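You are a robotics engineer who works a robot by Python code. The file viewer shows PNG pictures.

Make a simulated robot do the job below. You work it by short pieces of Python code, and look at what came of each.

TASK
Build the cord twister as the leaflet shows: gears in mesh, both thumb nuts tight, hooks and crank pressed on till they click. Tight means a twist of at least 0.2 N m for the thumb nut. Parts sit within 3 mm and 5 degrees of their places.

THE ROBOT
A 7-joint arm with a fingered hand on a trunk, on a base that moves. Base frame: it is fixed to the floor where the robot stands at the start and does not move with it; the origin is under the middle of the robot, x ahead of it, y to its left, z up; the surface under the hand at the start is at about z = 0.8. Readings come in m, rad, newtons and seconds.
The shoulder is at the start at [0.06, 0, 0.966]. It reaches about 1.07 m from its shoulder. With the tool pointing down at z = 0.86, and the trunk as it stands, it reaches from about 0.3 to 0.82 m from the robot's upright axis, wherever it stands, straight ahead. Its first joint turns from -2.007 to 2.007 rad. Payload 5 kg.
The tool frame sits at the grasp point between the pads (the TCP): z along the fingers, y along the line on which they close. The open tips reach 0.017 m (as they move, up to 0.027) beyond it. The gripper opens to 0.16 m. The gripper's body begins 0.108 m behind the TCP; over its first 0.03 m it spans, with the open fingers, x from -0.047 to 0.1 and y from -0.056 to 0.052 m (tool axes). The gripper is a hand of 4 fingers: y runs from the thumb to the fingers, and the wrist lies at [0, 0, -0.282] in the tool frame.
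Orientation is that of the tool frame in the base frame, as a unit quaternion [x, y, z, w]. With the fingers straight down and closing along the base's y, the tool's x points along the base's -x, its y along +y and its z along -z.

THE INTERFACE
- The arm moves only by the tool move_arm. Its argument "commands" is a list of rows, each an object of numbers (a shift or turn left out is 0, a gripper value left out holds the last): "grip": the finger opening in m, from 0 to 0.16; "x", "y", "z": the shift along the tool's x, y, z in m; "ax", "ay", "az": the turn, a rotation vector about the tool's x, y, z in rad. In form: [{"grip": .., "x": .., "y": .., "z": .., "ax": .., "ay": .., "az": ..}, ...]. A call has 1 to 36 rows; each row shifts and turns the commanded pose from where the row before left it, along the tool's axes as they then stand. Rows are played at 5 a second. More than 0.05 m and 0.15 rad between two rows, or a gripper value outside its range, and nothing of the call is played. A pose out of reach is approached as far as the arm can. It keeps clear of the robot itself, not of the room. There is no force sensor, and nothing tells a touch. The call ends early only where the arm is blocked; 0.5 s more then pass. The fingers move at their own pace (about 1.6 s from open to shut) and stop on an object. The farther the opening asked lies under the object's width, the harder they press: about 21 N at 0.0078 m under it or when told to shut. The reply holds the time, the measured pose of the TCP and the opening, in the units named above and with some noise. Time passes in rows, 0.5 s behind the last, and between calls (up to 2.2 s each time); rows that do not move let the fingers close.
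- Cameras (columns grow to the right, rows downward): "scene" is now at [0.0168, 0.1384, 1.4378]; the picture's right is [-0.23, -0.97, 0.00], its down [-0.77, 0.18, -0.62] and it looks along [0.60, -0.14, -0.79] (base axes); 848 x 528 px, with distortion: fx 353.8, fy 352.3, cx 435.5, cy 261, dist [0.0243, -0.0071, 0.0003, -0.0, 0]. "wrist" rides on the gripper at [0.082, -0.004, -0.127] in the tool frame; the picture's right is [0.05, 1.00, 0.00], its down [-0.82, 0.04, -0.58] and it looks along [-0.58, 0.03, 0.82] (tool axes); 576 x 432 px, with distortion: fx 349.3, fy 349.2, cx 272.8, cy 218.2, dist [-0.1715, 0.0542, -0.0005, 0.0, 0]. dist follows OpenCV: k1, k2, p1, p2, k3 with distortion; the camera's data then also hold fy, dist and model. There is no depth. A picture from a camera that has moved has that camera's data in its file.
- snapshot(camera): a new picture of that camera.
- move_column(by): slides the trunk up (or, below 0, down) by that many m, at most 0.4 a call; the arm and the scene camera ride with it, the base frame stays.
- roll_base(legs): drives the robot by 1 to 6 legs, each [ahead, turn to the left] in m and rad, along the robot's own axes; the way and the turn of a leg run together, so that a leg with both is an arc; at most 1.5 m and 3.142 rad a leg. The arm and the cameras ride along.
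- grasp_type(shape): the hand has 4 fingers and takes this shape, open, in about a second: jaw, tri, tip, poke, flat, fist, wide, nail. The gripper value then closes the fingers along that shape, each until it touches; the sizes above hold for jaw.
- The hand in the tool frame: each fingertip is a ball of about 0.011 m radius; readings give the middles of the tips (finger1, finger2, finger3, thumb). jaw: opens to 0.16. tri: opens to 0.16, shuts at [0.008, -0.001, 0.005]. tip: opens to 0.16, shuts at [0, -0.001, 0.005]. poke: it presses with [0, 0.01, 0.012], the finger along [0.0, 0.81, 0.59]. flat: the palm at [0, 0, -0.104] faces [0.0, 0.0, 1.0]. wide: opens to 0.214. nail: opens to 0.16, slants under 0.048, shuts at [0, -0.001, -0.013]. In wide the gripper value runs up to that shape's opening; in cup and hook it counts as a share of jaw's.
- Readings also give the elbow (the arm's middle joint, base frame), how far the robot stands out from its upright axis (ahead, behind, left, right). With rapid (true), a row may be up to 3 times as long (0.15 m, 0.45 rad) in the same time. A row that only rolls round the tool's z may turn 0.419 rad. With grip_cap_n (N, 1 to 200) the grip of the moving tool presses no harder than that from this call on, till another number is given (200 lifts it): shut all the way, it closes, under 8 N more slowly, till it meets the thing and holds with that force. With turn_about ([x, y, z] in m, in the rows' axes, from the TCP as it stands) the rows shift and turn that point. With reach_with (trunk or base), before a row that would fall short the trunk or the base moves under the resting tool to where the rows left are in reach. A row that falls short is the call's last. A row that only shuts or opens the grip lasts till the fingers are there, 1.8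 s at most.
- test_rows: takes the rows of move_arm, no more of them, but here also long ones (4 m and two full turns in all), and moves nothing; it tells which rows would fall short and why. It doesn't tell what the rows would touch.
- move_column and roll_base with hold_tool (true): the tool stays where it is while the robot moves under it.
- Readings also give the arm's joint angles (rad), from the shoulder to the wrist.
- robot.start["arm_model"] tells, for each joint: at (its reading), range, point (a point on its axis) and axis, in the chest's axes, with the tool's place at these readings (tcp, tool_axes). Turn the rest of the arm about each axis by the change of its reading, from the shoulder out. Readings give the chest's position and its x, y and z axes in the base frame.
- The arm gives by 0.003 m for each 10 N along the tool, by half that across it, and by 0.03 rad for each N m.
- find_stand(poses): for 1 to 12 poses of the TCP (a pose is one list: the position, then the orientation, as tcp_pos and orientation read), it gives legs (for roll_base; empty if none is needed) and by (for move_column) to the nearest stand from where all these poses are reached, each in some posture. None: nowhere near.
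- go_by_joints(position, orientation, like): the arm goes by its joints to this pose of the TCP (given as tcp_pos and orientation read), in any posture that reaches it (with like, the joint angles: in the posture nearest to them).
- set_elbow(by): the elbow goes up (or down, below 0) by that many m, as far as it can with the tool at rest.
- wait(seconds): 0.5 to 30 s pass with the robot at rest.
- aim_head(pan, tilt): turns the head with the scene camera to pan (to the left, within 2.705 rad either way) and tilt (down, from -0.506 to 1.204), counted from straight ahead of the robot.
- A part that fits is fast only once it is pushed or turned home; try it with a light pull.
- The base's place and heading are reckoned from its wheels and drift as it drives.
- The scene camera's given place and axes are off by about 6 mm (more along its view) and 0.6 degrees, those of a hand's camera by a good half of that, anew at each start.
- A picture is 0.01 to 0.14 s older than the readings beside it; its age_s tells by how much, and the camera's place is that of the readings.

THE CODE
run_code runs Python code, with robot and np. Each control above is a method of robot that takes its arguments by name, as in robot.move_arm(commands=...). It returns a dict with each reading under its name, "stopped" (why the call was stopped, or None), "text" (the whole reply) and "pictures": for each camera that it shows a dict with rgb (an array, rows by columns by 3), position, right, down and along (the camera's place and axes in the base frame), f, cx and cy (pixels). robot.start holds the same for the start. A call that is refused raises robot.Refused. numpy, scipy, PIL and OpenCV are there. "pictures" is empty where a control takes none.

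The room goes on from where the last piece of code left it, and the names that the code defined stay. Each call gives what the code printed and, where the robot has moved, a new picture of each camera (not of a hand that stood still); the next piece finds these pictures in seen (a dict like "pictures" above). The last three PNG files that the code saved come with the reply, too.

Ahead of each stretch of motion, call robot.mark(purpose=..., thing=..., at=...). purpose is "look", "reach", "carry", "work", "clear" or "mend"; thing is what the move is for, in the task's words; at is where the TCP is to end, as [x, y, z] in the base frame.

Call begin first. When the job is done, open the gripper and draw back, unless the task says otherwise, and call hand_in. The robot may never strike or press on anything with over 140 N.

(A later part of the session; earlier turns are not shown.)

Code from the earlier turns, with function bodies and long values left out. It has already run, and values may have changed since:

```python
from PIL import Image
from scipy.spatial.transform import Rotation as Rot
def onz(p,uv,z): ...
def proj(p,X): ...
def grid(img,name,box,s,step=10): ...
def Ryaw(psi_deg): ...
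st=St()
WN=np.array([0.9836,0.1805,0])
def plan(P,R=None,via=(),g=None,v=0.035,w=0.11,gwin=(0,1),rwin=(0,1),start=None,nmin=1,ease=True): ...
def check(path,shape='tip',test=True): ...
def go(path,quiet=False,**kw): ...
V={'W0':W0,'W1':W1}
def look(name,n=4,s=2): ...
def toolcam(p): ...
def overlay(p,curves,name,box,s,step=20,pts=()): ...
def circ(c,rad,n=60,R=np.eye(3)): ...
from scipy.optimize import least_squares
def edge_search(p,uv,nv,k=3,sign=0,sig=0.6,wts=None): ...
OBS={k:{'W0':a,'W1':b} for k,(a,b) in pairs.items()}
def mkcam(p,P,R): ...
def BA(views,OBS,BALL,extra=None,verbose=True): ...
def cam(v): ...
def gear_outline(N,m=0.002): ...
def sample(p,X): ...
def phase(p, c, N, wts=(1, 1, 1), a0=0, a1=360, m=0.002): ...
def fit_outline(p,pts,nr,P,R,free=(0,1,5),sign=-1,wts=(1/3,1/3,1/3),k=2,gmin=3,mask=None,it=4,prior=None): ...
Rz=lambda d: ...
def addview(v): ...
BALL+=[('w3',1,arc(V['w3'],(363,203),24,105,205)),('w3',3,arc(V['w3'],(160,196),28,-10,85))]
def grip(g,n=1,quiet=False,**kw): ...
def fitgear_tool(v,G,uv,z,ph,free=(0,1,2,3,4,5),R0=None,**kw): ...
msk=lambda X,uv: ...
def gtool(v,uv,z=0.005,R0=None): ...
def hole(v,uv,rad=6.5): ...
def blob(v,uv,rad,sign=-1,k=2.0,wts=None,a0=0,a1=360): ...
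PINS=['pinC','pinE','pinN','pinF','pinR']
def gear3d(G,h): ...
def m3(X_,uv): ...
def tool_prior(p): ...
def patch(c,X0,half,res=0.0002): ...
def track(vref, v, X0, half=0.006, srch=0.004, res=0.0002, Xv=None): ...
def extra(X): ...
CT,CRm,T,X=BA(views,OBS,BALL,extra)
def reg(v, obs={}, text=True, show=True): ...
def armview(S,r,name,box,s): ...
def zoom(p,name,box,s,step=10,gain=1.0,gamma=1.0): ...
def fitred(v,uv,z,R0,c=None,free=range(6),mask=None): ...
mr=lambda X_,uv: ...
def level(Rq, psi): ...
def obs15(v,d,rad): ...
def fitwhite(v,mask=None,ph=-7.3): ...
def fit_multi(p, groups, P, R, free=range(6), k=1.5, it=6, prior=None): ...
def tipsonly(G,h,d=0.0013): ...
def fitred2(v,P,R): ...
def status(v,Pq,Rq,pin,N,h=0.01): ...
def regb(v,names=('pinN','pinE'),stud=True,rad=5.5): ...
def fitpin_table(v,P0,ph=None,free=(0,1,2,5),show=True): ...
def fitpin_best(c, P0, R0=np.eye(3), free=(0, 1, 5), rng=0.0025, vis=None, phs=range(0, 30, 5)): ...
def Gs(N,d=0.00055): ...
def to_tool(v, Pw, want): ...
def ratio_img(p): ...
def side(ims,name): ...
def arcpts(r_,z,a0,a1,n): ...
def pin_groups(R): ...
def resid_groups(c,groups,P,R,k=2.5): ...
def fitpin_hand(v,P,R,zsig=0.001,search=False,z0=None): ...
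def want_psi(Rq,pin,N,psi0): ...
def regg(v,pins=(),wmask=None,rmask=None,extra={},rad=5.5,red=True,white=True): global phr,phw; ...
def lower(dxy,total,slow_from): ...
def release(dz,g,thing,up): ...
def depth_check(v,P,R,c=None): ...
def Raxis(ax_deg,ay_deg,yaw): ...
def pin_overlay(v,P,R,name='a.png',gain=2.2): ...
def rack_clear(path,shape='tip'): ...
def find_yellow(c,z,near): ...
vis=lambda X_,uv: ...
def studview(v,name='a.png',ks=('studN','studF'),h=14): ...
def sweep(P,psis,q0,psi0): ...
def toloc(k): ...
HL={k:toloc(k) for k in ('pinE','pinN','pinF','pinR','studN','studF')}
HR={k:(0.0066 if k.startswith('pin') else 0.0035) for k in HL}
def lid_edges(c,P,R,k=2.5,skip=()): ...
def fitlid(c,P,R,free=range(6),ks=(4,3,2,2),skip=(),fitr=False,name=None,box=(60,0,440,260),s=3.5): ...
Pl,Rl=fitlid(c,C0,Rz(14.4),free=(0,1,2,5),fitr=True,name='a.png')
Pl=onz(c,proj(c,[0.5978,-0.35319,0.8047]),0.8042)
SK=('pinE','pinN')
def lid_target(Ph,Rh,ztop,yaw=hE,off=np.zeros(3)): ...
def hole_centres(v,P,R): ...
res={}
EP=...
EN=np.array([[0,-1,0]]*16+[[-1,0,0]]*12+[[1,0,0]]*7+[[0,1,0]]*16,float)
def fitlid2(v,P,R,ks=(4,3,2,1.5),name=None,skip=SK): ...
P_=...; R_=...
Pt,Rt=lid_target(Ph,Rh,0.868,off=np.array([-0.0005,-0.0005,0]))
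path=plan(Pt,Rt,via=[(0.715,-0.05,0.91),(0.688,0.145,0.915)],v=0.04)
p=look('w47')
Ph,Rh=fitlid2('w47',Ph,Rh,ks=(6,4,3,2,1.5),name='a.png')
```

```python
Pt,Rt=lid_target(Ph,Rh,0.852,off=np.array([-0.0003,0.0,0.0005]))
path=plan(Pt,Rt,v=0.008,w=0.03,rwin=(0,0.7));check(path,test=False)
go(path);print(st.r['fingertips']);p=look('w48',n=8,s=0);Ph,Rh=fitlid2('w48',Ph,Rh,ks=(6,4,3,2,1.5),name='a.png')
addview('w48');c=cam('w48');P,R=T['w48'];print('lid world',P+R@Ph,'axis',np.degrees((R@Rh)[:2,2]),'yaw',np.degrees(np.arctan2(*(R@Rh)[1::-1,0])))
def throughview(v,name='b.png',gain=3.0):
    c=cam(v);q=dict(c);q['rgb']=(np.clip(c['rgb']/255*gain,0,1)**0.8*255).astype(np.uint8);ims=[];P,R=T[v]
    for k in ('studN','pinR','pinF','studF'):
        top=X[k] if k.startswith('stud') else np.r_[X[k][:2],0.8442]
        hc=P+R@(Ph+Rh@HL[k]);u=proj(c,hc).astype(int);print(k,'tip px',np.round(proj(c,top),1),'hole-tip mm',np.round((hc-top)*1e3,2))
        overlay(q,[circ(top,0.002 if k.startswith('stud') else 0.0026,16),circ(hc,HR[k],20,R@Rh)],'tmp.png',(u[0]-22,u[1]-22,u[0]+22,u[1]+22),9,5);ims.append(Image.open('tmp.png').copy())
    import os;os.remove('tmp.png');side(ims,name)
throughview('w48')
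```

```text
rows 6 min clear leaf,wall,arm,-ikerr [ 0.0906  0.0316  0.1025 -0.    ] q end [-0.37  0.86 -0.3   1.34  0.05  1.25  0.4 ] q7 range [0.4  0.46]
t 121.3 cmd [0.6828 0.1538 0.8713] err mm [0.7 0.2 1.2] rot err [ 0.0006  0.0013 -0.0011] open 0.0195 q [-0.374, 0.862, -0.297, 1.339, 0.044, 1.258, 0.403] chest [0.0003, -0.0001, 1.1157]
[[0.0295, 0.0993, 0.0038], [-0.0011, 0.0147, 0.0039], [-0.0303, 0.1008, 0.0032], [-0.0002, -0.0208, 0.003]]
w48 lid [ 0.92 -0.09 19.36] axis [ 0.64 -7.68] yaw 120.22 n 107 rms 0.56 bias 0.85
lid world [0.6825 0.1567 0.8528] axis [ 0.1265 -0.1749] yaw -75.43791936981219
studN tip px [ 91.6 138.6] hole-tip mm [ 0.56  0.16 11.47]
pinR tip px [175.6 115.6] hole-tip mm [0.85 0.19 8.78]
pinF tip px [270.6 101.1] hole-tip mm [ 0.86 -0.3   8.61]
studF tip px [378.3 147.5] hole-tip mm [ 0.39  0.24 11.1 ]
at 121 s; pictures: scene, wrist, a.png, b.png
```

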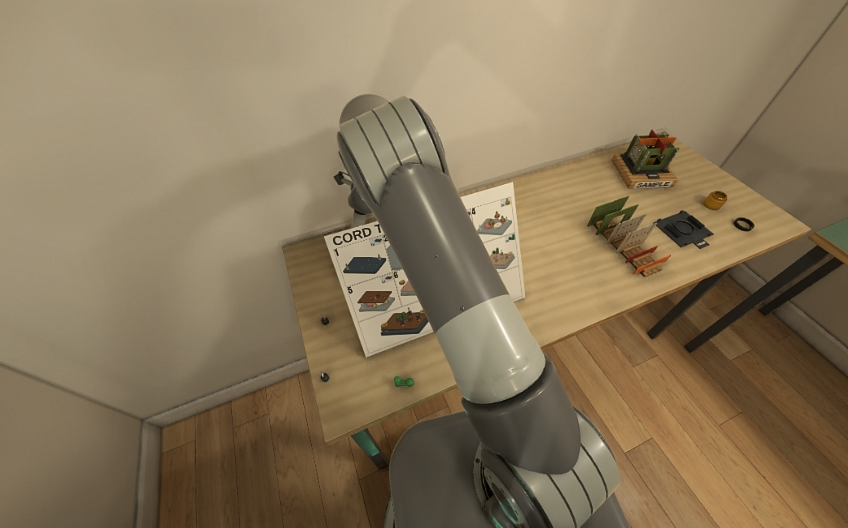

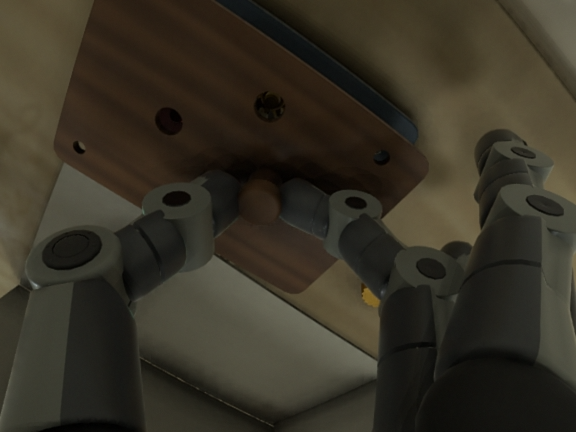

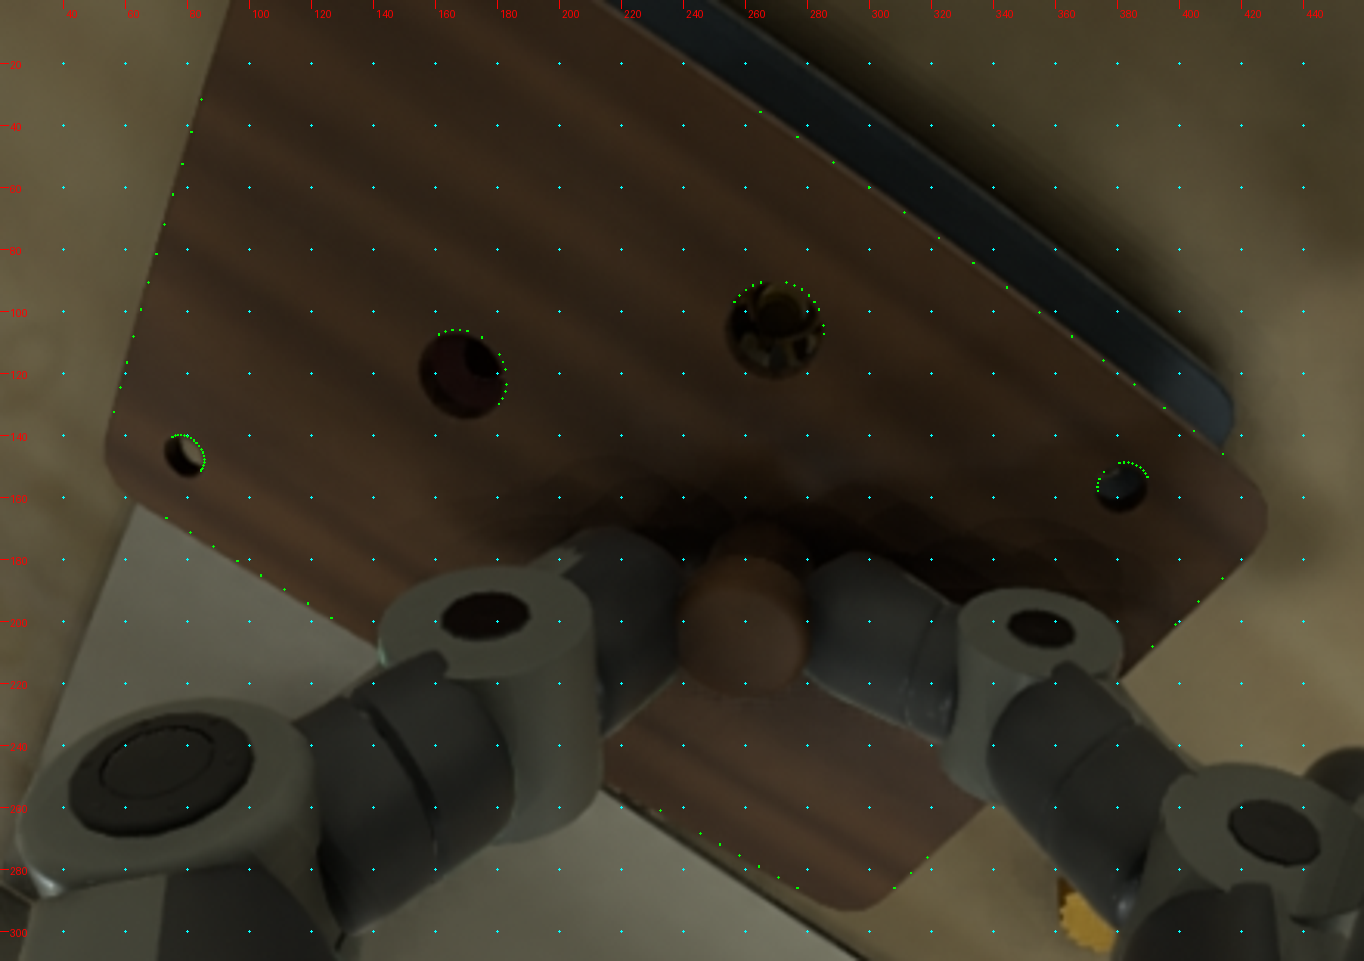

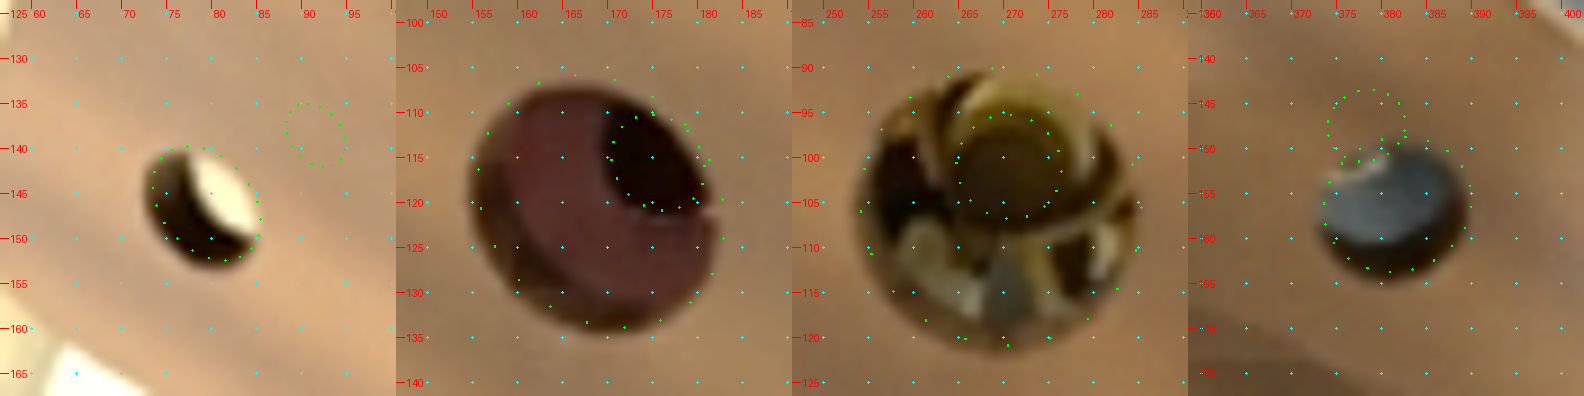

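```python
def logimg(p):
    q=dict(p);q['rgb']=np.log(p['rgb'].astype(float)+8)*60;return q
def fitlid3(v,P,R,ks=(3,2,1.5,1.5),skip=SK):
    c=toolcam(logimg(V[v]));P=np.array(P,float);keep=EN[:,1]<0.5
    for k in ks:
        pts=[EP[keep]];nr=[EN[keep]];far=[np.zeros(keep.sum(),bool)]
        for h in HL:
            if h in skip: continue
            a=np.linspace(0,2*np.pi,36,endpoint=False);n_=np.c_[np.cos(a),np.sin(a),0*a];q=HL[h]+HR[h]*n_
            view=q@R.T+P-c['position'];view/=np.linalg.norm(view,axis=1,keepdims=True);dt=((n_@R.T)*view).sum(1);ok=(dt<0.02)|(dt>0.18)
            pts.append(q[ok]);nr.append(-n_[ok]);far.append(dt[ok]>0.1)
        pts=np.concatenate(pts);nr=np.concatenate(nr);far=np.concatenate(far)
        uv=proj(c,pts@R.T+P);tg=proj(c,(pts+1e-4*np.cross([0,0,1],nr))@R.T+P)-uv;tg/=np.linalg.norm(tg,axis=1,keepdims=True);nv=np.c_[tg[:,1],-tg[:,0]];nv*=np.sign(((proj(c,(pts+1e-4*nr)@R.T+P)-uv)*nv).sum(1))[:,None]
        lin=toolcam(V[v]);e,g,s=edge_search(lin,uv,nv,k,0);e2,g2,_=edge_search(lin,uv,nv,k,-1,wts=(0.6,0.3,0.1));e[far]=e2[far];g[far]=g2[far];ok=(g>1.0)&(uv.min(1)>4)
        def ap(x): return P+x[:3],Rot.from_rotvec(x[3:6]).as_matrix()@R
        def f(x):
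            P2,R2=ap(x);return np.r_[((proj(c,pts[ok]@R2.T+P2)-e[ok])*nv[ok]).sum(1)+x[6],x[6]*3]
        so=least_squares(f,np.zeros(7),loss='soft_l1',f_scale=0.25,x_scale=[.001]*3+[.02]*3+[1]);P,R=ap(so.x)
    print(v,'lid',np.round(P*1e3,2),'axis',np.round(np.degrees(R[:2,2]),2),'yaw',round(np.degrees(np.arctan2(R[1,0],R[0,0])),2),'n',ok.sum(),'rms',round(np.sqrt(np.mean(so.fun**2)),2),'bias',round(so.x[6],2))
    return P,R
P_,R_=fitlid2('w43',Ph,Rh,ks=(12,10,8,6,4,3,2,1.5));fitlid3('w43',P_,R_)
fitlid3('w47',Ph,Rh);Ph,Rh=fitlid3('w48',Ph,Rh)
X['tipF']=np.r_[X['pinF'][:2],0.8442];X['tipR']=np.r_[X['rc'][:2],0.8442]
P,R=reg('w48',dict(tipF=(270.7,101.8),tipR=(175.4,115.4)),text=False)
print('lid world',P+R@Ph,'axis',np.degrees((R@Rh)[:2,2]),'yaw',np.degrees(np.arctan2(*(R@Rh)[1::-1,0])))
throughview('w48')
```

```text
w43 lid [-0.51 -0.37 19.85] axis [ 0.31 -0.24] yaw 119.87 n 120 rms 0.23 bias -0.12
w43 lid [-0.48 -0.34 19.95] axis [ 0.36 -0.19] yaw 119.83 n 161 rms 0.2 bias -0.04
w47 lid [ 0.74 -0.43 18.63] axis [ 0.56 -7.83] yaw 120.16 n 155 rms 0.31 bias 0.01
w48 lid [ 0.69 -0.37 18.75] axis [ 0.45 -7.77] yaw 120.21 n 149 rms 0.25 bias 0.01
reg ['tipF', 'tipR'] shift mm [0.17 0.2  0.16 0.16 0.13 0.5 ] res [ 0.  -0.2 -0.   0.2] pose-cmd [1.01 0.33 0.79]
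lid world [0.6824 0.1568 0.8536] axis [-0.0672 -0.2497] yaw -75.40203026911969
studN tip px [ 91.9 138.8] hole-tip mm [ 0.38  0.3  12.17]
pinR tip px [175.8 116. ] hole-tip mm [0.68 0.36 9.6 ]
pinF tip px [270.7 101.6] hole-tip mm [ 0.71 -0.11  9.54]
studF tip px [378.2 147.9] hole-tip mm [ 0.27  0.45 12.04]
at 121 s; pictures: b.png
```

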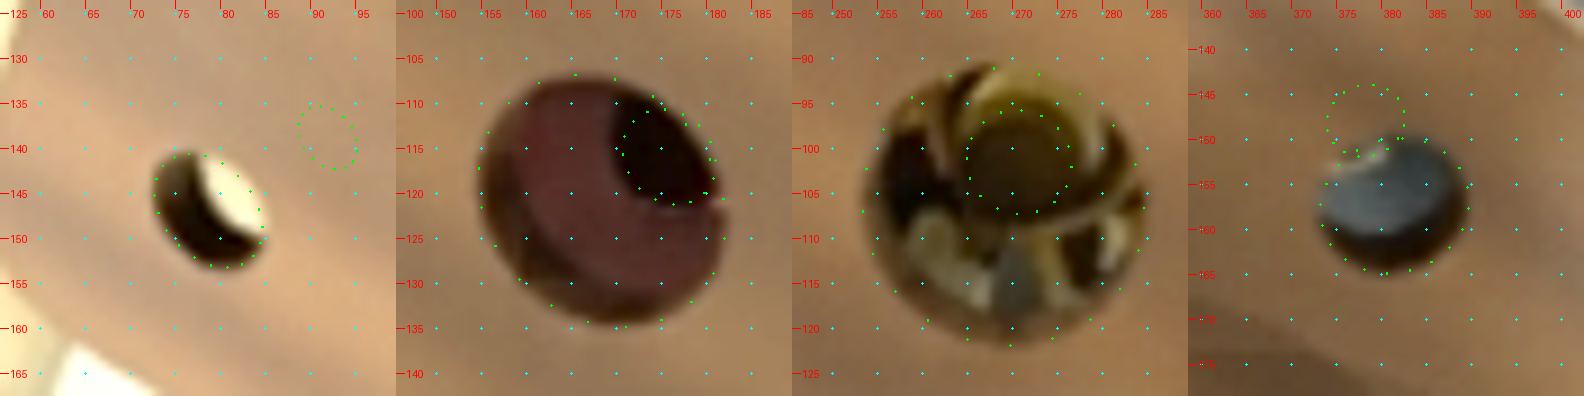

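```python
P=st.P+[-0.00045,-0.00025,0]
go([(P+[0,0,-z],st.R,st.g) for z in (0.002,0.004,0.006,0.0075,0.009,0.0105,0.012)]);print(st.r['fingertips'])
p=look('w49',n=8,s=0);Ph,Rh=fitlid3('w49',Ph,Rh,ks=(4,3,2,1.5));addview('w49');P,R=T['w49']
print('lid world',P+R@Ph,'axis',np.degrees((R@Rh)[:2,2]),'yaw',np.degrees(np.arctan2(*(R@Rh)[1::-1,0])))
throughview('w49')
```

```text
t 123.1 cmd [0.6824 0.1535 0.8593] err mm [ 1.  -0.2 -0.4] rot err [ 0.0002 -0.0032 -0.0013] open 0.0197 q [-0.37, 0.88, -0.291, 1.344, 0.058, 1.232, 0.407] chest [0.0001, -0.0001, 1.1157]
[[0.0295, 0.0993, 0.0038], [-0.0011, 0.0147, 0.0039], [-0.0303, 0.1008, 0.0032], [-0.0002, -0.0208, 0.003]]
w49 lid [ 0.68 -0.41 18.67] axis [ 0.49 -7.8 ] yaw 120.29 n 141 rms 0.34 bias -0.03
lid world [0.6821 0.1559 0.8407] axis [-0.2177 -0.1669] yaw -75.51397584151611
studN tip px [ 76.4 147.2] hole-tip mm [ 0.25 -0.49 -1.01]
pinR tip px [163.7 123.4] hole-tip mm [ 0.5  -0.53 -3.42]
pinF tip px [265.1 107.9] hole-tip mm [ 0.49 -1.07 -3.34]
studF tip px [381.  157.4] hole-tip mm [-0.05 -0.56 -0.72]
at 123 s; pictures: scene, wrist, b.png
```

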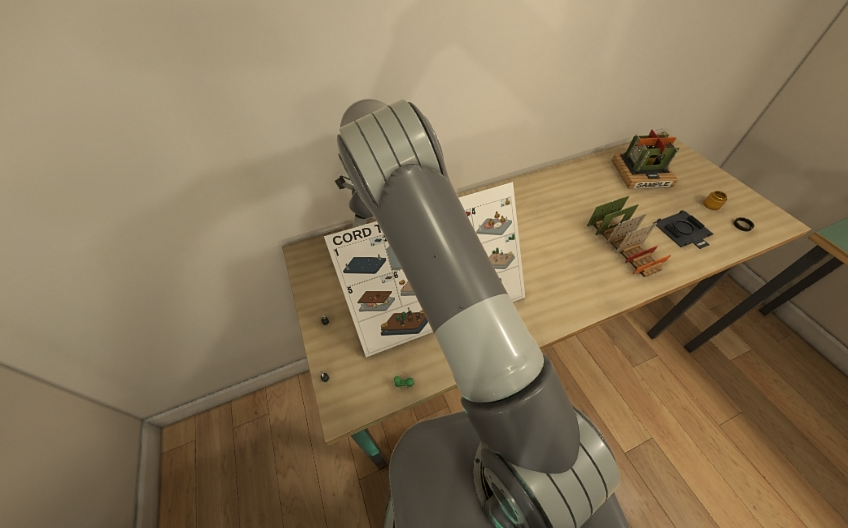

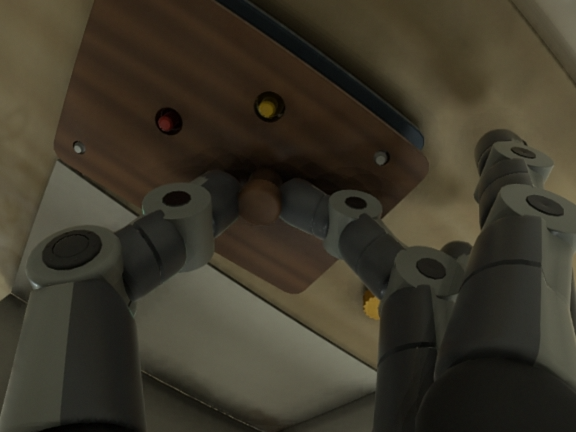

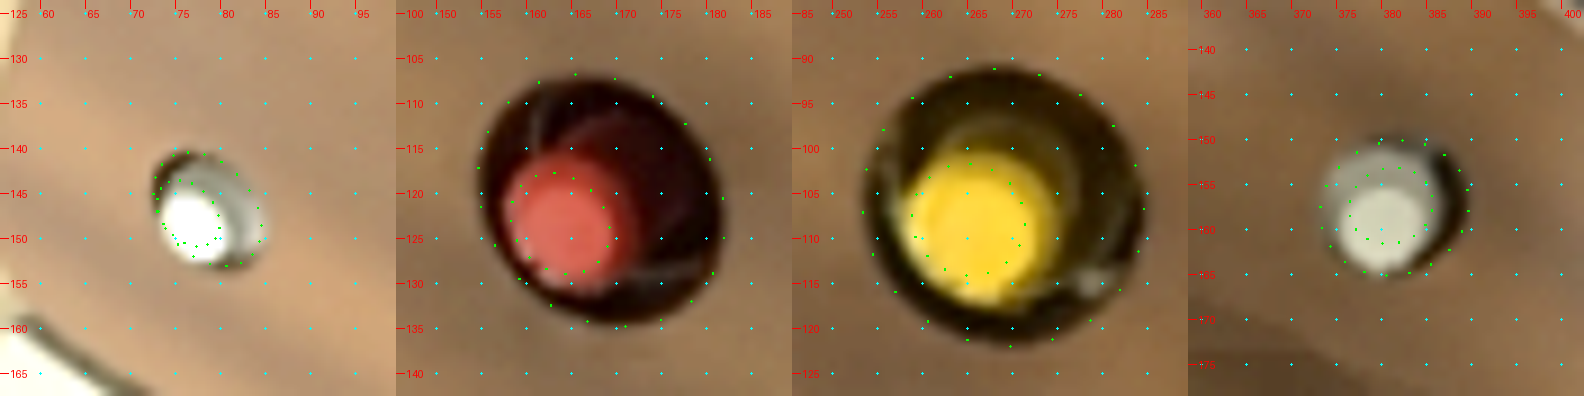

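```python
P=st.P.copy()
go([(P+[0,0,-z],st.R,st.g) for z in (0.002,0.004,0.006,0.008,0.010,0.0115,0.0125)]);print(st.r['fingertips'])
p=look('w50',n=6);Ph2,Rh2=fitlid2('w50',Ph,Rh,ks=(4,3,2,1.5));addview('w50');P,R=T['w50']
print('lid world',P+R@Ph2,'axis',np.degrees((R@Rh2)[:2,2]),'yaw',np.degrees(np.arctan2(*(R@Rh2)[1::-1,0])))
throughview('w50')
```

```text
t 124.7 cmd [0.6824 0.1535 0.8468] err mm [-0.7  0.6 -0.3] rot err [ 0.0002 -0.0032 -0.0013] open 0.0202 q [-0.384, 0.901, -0.312, 1.346, 0.091, 1.215, 0.394] chest [-0.0001, -0.0, 1.1157]
[[0.0295, 0.0993, 0.0038], [-0.0011, 0.0147, 0.0039], [-0.0303, 0.1008, 0.0032], [-0.0002, -0.0208, 0.003]]
w50 lid [ 0.99  0.17 19.14] axis [ 0.57 -7.46] yaw 120.2 n 113 rms 0.41 bias 0.78
lid world [0.6818 0.1561 0.8277] axis [ 0.068  -0.3051] yaw -75.42370661198282
studN tip px [ 62.6 156.9] hole-tip mm [ -0.73  -0.18 -13.55]
pinR tip px [153.7 132.5] hole-tip mm [ -0.48  -0.2  -15.92]
pinF tip px [262.5 116.4] hole-tip mm [ -0.49  -0.74 -15.81]
studF tip px [387.4 169.3] hole-tip mm [ -1.01  -0.22 -13.14]
at 125 s; pictures: scene, wrist, w50.png, b.png
```

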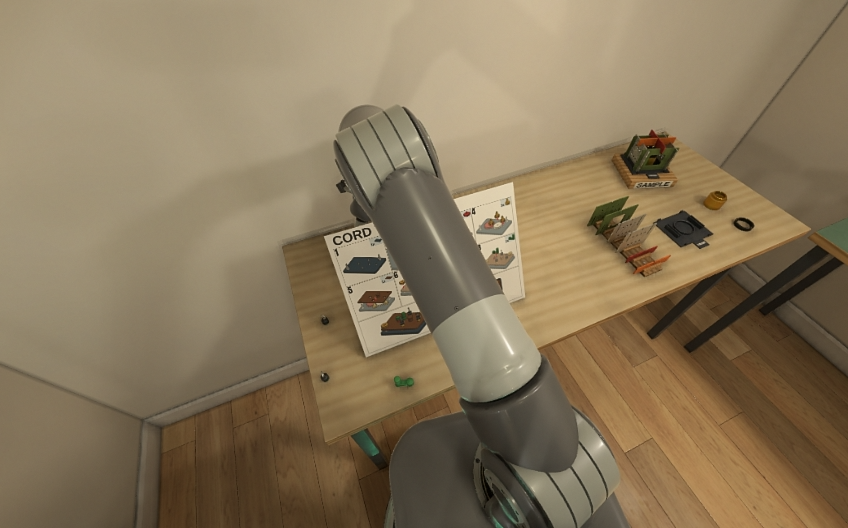

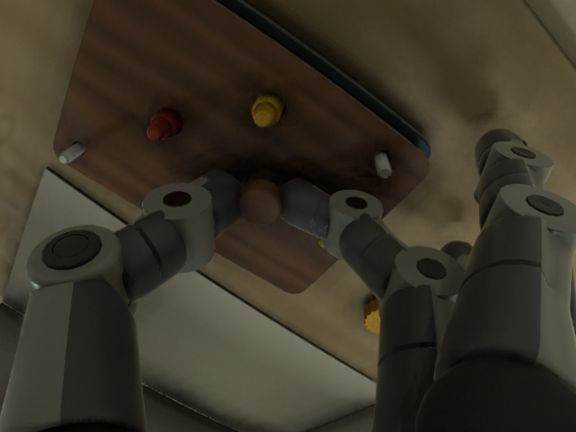

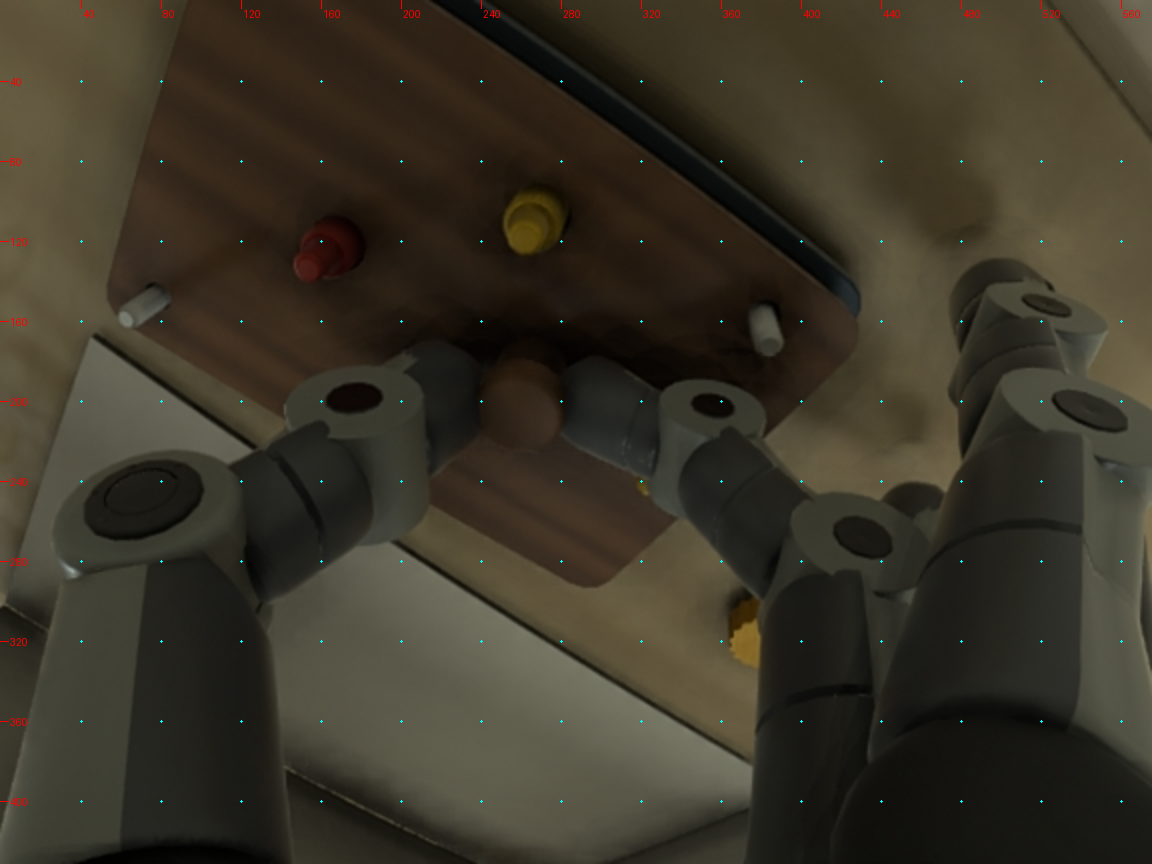

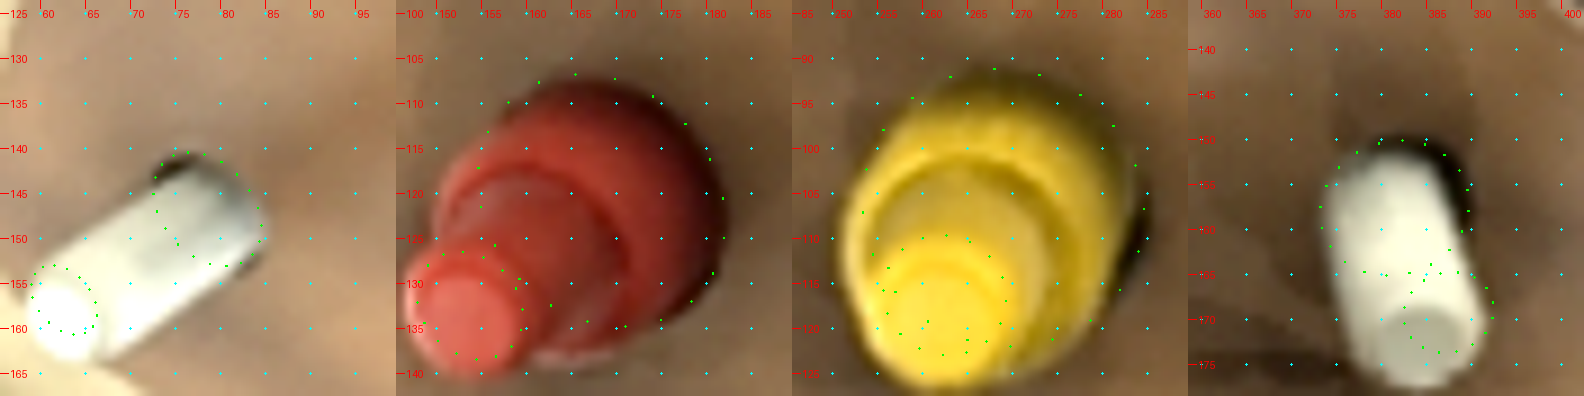

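```python
robot.mark(purpose='clear',thing='lid',at=[0.68,0.15,0.89])
P=st.P+[0,0,-0.0005]
go([(P,st.R,st.g),(P,st.R,0.031)],grip_cap_n=200);print(st.r['fingertips'])
path=plan([0.678,0.135,0.895],Ryaw(-135),via=[st.P+[0,0,0.035]],v=0.02,rwin=(0.3,1));check(path,test=False);go(path);p=look('w51',n=6)
addview('w51');c=cam('w51')
for k in ('tipE','tipN'): X[k]=np.r_[X['pin'+k[3]][:2],0.8442]
def tipsview(v,ks,name,gain=2.5,h=13):
    c=cam(v);q=dict(c);q['rgb']=(np.clip(c['rgb']/255*gain,0,1)**0.8*255).astype(np.uint8);ims=[]
    for k in ks:
        u=proj(c,X[k]);print(k,np.round(u,1))
        if not(h<u[0]<576-h and h<u[1]<432-h): continue
        ui=u.astype(int);overlay(q,[circ(X[k],0.002 if k.startswith('stud') else 0.0026,16)],'tmp.png',(ui[0]-h,ui[1]-h,ui[0]+h,ui[1]+h),11,5);ims.append(Image.open('tmp.png').copy())
    import os;os.remove('tmp.png');side(ims,name)
tipsview('w51',('studN','tipR','tipF','studF','tipE','tipN'),'a.png')
```

```text
t 126.1 cmd [0.6824 0.1535 0.8463] err mm [-0.8  1.1  0.4] rot err [ 0.0002 -0.0032 -0.0013] open 0.0306 q [-0.384, 0.899, -0.312, 1.346, 0.093, 1.213, 0.394] chest [-0.0002, -0.0001, 1.1158]
[[0.0304, 0.1035, 0.0006], [-0.0006, 0.0202, 0.0044], [-0.03, 0.1047, -0.0006], [0.0007, -0.025, 0.0027]]
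rows 4 min clear leaf,wall,arm,-ikerr [ 0.0793  0.0323  0.092  -0.    ] q end [-0.48  0.78 -0.39  1.45  0.02  1.15  0.47] q7 range [0.39 0.47]
t 127.4 cmd [0.678 0.135 0.895] err mm [0.  1.9 0.1] rot err [ 0.0034 -0.0029 -0.0014] open 0.0315 q [-0.473, 0.775, -0.389, 1.456, 0.021, 1.14, 0.473] chest [0.0002, -0.0001, 1.1157]
studN [ 69.3 101.7]
tipR [155.   71.5]
tipF [246.5  52.8]
studF [346.2  93.5]
tipE [301.6 159.3]
tipN [187.5 153.8]
at 127 s; pictures: scene, wrist, w51.png, a.png
```

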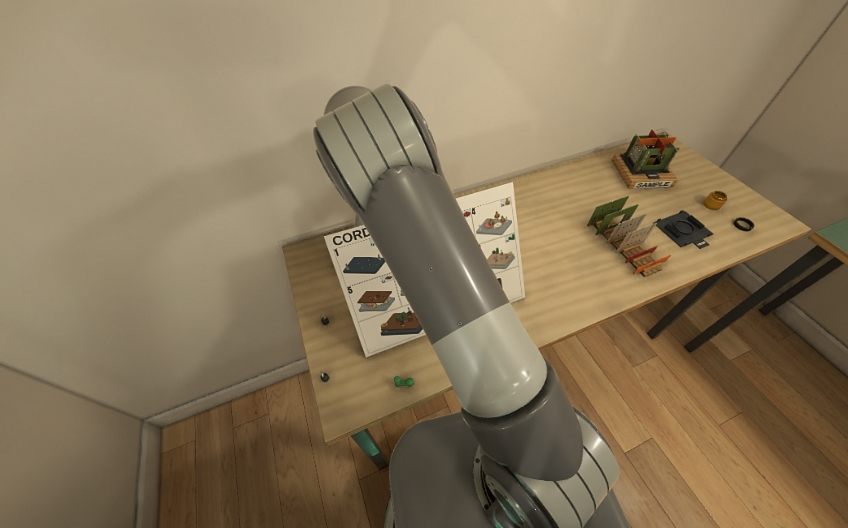

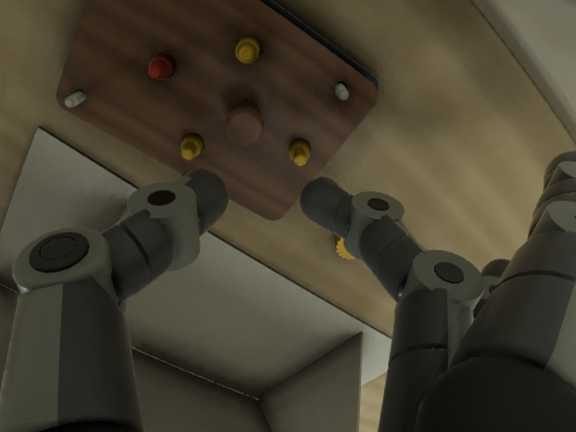

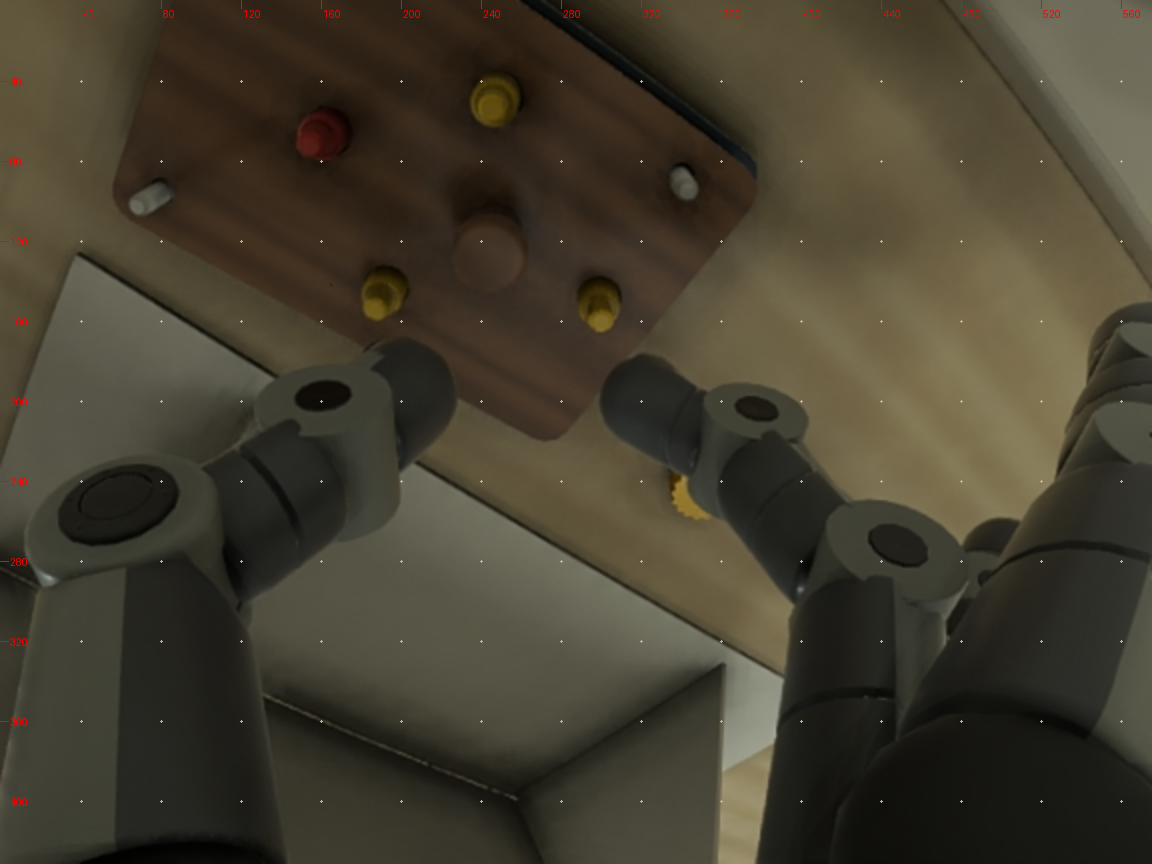

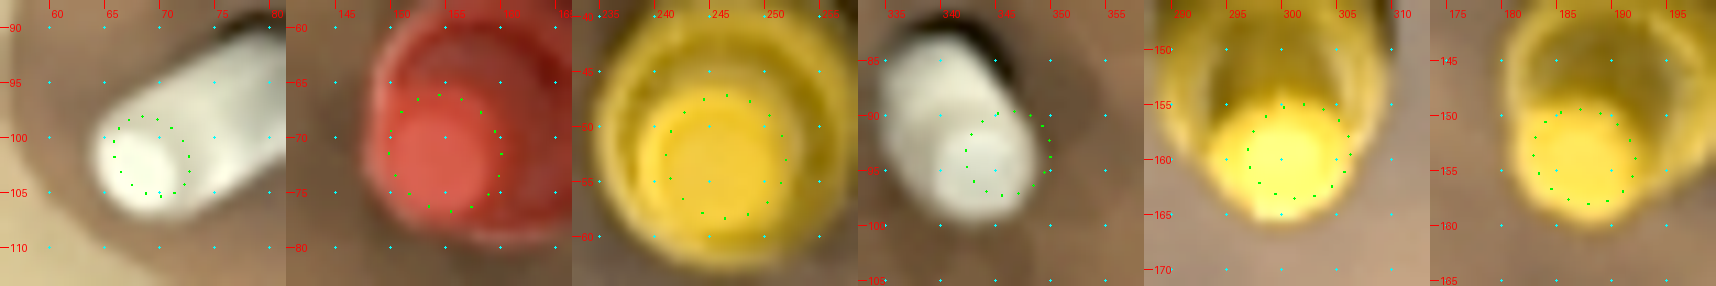

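```python
OBS['studN'].update(w51=(68,103),w50=(62,158.7),w39=(406,165),w20=(309,72));OBS['studF'].update(w51=(343.3,94.8),w50=(384.3,172.5),w39=(174,300.3))
OBS['tipR']=dict(w51=(154,72),w50=(152.7,133.7),w41=(393.2,110),w26=(338.7,115),w22=(256.7,165.7))
OBS['tipF']=dict(w51=(245.7,53.5),w50=(261.5,118.3),w41=(333.4,168),w28=(284.8,160.7))
OBS['tipE']=dict(w51=(300.3,160),w41=(233.7,127.7),w34=(280.5,154));OBS['tipN']=dict(w51=(187,154.5),w41=(329.5,57.5))
for v in ('w20','w22','w34','w39','w41'):
    for k in ('t0','t1','t2'):
        u_,sc=track('w12',v,X[k],0.007)
        if sc>0.8: OBS[k][v]=tuple(u_)
OBS['pinN'].update(w26=(249.2,33.6),w28=(272,27.2));OBS['pinE'].update(w26=(141,115.2),w28=(181,100))
Xold={k:v.copy() for k,v in X.items()};CTold,CRold,Told=CT.copy(),CRm.copy(),dict(T)
def extra(X):
    z=np.array([X[k][2] for k in PINS]);zt=np.array([X[k][2] for k in('t0','t1','t2')]);zs=np.array([X['tip'+k][2] for k in 'RFEN'])
    d=[np.linalg.norm(X[k]-X['pinC']) for k in ('pinE','pinN','pinF')]
    return np.r_[(z-z.mean())/0.0002,(zt-zt.mean())/0.0002,(zs-zs.mean())/0.0002,(X['studN'][2]-X['studF'][2])/0.0002,(np.array(d)-np.mean(d))/0.0001,np.ravel([(X['tip'+k]-X['pin'+k])[:2]/0.0004 for k in 'RFEN'])]
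views=['W0','W1','w2','w3','w11','w12','w20','w22','w26','w28','w34','w39','w41','w50','w51']
CT2,CR2,T2,X2=BA(views,OBS,BALL,extra)
print('mount change',(CT2-CT)*1e3,Rot.from_matrix(CR2@CRm.T).as_rotvec())
for k in PINS+['studN','studF','tipR','tipF','tipE','tipN','nut1','t0','t1','t2']:
    print(k,X2[k],np.round((X2[k]-X[k])*1e3,2),{v:tuple(np.round(proj(mkcam(V[v],T2[v][0]+T2[v][1]@CT2,T2[v][1]@CR2),X2[k])-OBS[k][v],1).tolist()) for v in OBS[k] if k[:3] in('stu','tip')})
grid(V['w23']['rgb'],'a.png',(300,0,576,130),5,20)
```

```text
Traceback (most recent call last):
  File "code84", line 17, in <module>
    CT2,CR2,T2,X2=BA(views,OBS,BALL,extra)
                  ~~^^^^^^^^^^^^^^^^^^^^^^
  File "code14", line 54, in BA
    s=least_squares(f,x0,x_scale=0.001,loss='soft_l1',f_scale=2)
  File "code14", line 50, in f
    P,R=T[v];c=cr.T@(R.T@(X[k]-P)-ct);o.append((c[:2]/c[2]-d[:2]/d[2])*349/0.35)
        ~^^^
KeyError: 'w16'
at 127 s; pictures: none, as the robot has not moved
```

```python
OBS.pop('red')
CT2,CR2,T2,X2=BA(views,OBS,BALL,extra)
print('mount change',(CT2-CT)*1e3,Rot.from_matrix(CR2@CRm.T).as_rotvec())
for k in PINS+['studN','studF','tipR','tipF','tipE','tipN','nut1','t0','t1','t2']:
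    print(k,X2[k],np.round((X2[k]-X[k])*1e3,2),{v:tuple(np.round(proj(mkcam(V[v],T2[v][0]+T2[v][1]@CT2,T2[v][1]@CR2),X2[k])-OBS[k][v],1).tolist()) for v in OBS[k] if k[:3] in('stu','tip')})
grid(V['w23']['rgb'],'a.png',(300,0,576,130),5,20)
```

```text
cost 38.58543492452882 n 404 mount d mm [0.4127 4.8028 1.5688] +- [0.3718 0.3743 0.6485] rot [0.0015 0.0015 0.0007] +- [0.0014 0.0017 0.0017] radii [0.0102 0.0125]
[[-0.1  0.1  0.1  0.3 -0.3 -1.3]
 [ 0.1  0.1  0.1  0.1  0.2  1.1]
 [-0.1  0.2  0.1  0.1 -0.  -0.1]
 [ 0.2  0.1 -0.1  0.  -0.   0. ]
 [ 0.2 -0.6 -0.1 -0.1  0.3 -0.5]
 [-0.4 -0.4 -0.3 -0.4 -0.6  0.6]
 [-0.5 -0.6 -0.3  0.1  0.2 -0.4]
 [-0.3 -0.  -0.4 -0.  -0.   0.2]
 [ 0.1  0.5  0.1  0.  -0.  -0.2]
 [ 0.1  0.3  0.5 -0.3 -0.1  0.8]
 [-0.2  0.2  0.2  0.1  0.1 -0.1]
 [-0.   0.1  0.1  0.2  0.1 -0.3]
 [ 0.2 -0.  -0.2  0.2  0.3 -0.8]
 [ 0.5  0.1  0.   0.6  0.6  0.5]
 [ 0.3 -0.4  0.1 -0.2 -0.3 -0.1]]
mount change [ 0.1443  0.3564 -0.355 ] [0.0007 0.0008 0.0009]
pinC [0.6817 0.1566 0.8193] [-0.22 -0.    0.23] {}
pinE [0.6907 0.1214 0.8192] [-0.43  0.    0.22] {}
pinN [0.6466 0.1664 0.8193] [-0.18 -0.04  0.23] {}
pinF [0.7076 0.1821 0.8193] [-0.18 -0.1   0.22] {}
pinR [0.6687 0.207  0.8193] [-0.17 -0.    0.24] {}
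studN [0.6212 0.2315 0.8423] [-0.2  -0.12  0.66] {'W0': (0.2, 0.2), 'W1': (0.2, 0.2), 'w11': (0.2, 0.1), 'w12': (-0.2, -0.1), 'w51': (0.1, -0.1), 'w50': (-0.1, 0.1), 'w39': (0.1, -0.0), 'w20': (-0.1, 0.1)}
studF [0.7306 0.1339 0.8424] [-0.84  0.09  0.86] {'W0': (0.5, 0.1), 'W1': (0.1, -0.3), 'w12': (-0.2, -0.0), 'w51': (0.3, 0.1), 'w50': (-0.1, -0.2), 'w39': (-0.1, -0.1)}
tipR [0.6686 0.2072 0.8441] [-0.23 -0.11 -0.14] {'w51': (-0.1, 0.2), 'w50': (-0.1, 0.1), 'w41': (0.0, 0.9), 'w26': (0.0, -0.0), 'w22': (-0.0, -0.1)}
tipF [0.7079 0.1819 0.8443] [ 0.08 -0.29  0.15] {'w51': (-0.1, -0.0), 'w50': (0.3, 0.0), 'w41': (0.1, -0.2), 'w28': (0.2, -0.1)}
tipE [0.6909 0.1212 0.8443] [-0.23 -0.2   0.11] {'w51': (0.0, -0.1), 'w41': (0.1, -0.3), 'w34': (0.0, 0.1)}
tipN [0.6466 0.1661 0.8442] [-0.19 -0.35  0.01] {'w51': (-0.2, -0.0), 'w41': (-0.0, 0.1)}
nut1 [0.6673 0.025  0.813 ] [-0.4   0.07  0.49] {}
t0 [0.6287 0.1554 0.8119] [-0.23  0.02  0.33] {}
t1 [0.6337 0.1347 0.8119] [-0.24 -0.02  0.36] {}
t2 [0.641  0.1062 0.8119] [-0.27 -0.04  0.34] {}
at 127 s; pictures: a.png
```

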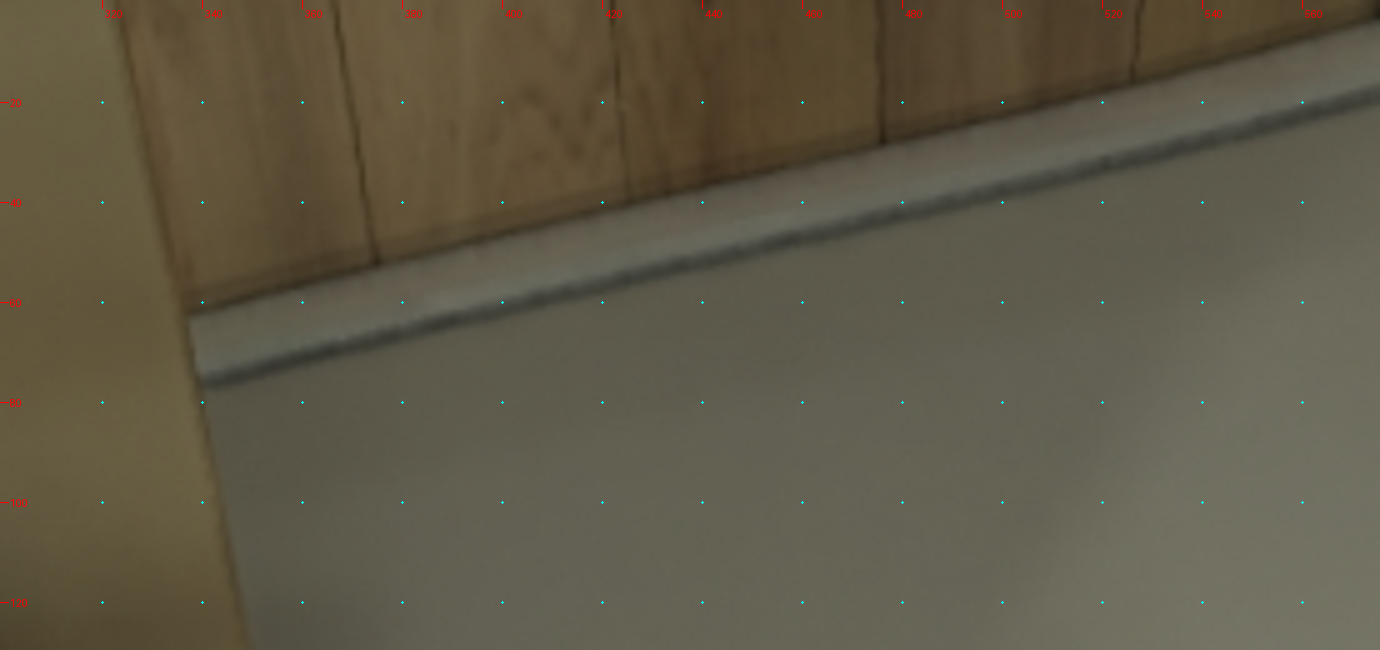

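```python
CT,CRm=CT2,CR2;T.update(T2);X.update(X2);X['wc']+=[-0.0002,0,0.0002];X['rc']+=[-0.0002,0,0.0002]
c=cam('w23');a_=onz(c,(338,62.3),0);b_=onz(c,(575,3.7),0);print(a_,b_,a_@WN,b_@WN,np.degrees(np.arctan2(*(b_-a_)[1::-1])))
for z in (0.06,0.08,0.1): print(z,onz(c,(340,77.5),z)@WN)
for v,uv in (('w12',(120,375)),('w12',(410,301)),('w26',(20,282)),('w26',(340,273)),('w16',(200,247)),('w16',(520,215))): print(v,onz(cam(v),uv,0.7995)@WN)
c=cam('w51')
for uv in ((39,126),(361,332),(390,337),(258,398)): print(uv,onz(c,uv,0.804),onz(c,uv,0.804)@WN)
c=cam('w32');P=X['nut1']
overlay(c,[circ(P,0.0145),circ(P,0.0035,20),circ(P-[0,0,0.0135],0.0145)],'a.png',(45,130,125,205),12)
c=cam('w28');overlay(c,[circ(P,0.0145),circ(P,0.0035,20),circ(P-[0,0,0.0135],0.0145)],'b.png',(0,5,70,80),12)
```

```text
[0.749  0.5079 0.    ] [0.6379 1.147  0.    ] 0.8283877379489625 0.8345088249609136 99.85800434054605
0.06 0.854076840693155
0.08 0.8487213702484333
0.1 0.8433658998037115
w12 0.8277868848695957
w12 0.8303453083023214
w26 0.8281040622922011
w26 0.8302990262153559
w16 0.8294092036675847
w16 0.8310226032650517
(39, 126) [0.5667 0.247  0.804 ] 0.6019422475798711
(361, 332) [ 0.6058 -0.0833  0.804 ] 0.5808518467177446
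(390, 337) [ 0.6232 -0.1129  0.804 ] 0.5926363546475742
(258, 398) [ 0.4327 -0.1126  0.804 ] 0.4053102029650751
at 127 s; pictures: a.png, b.png
```

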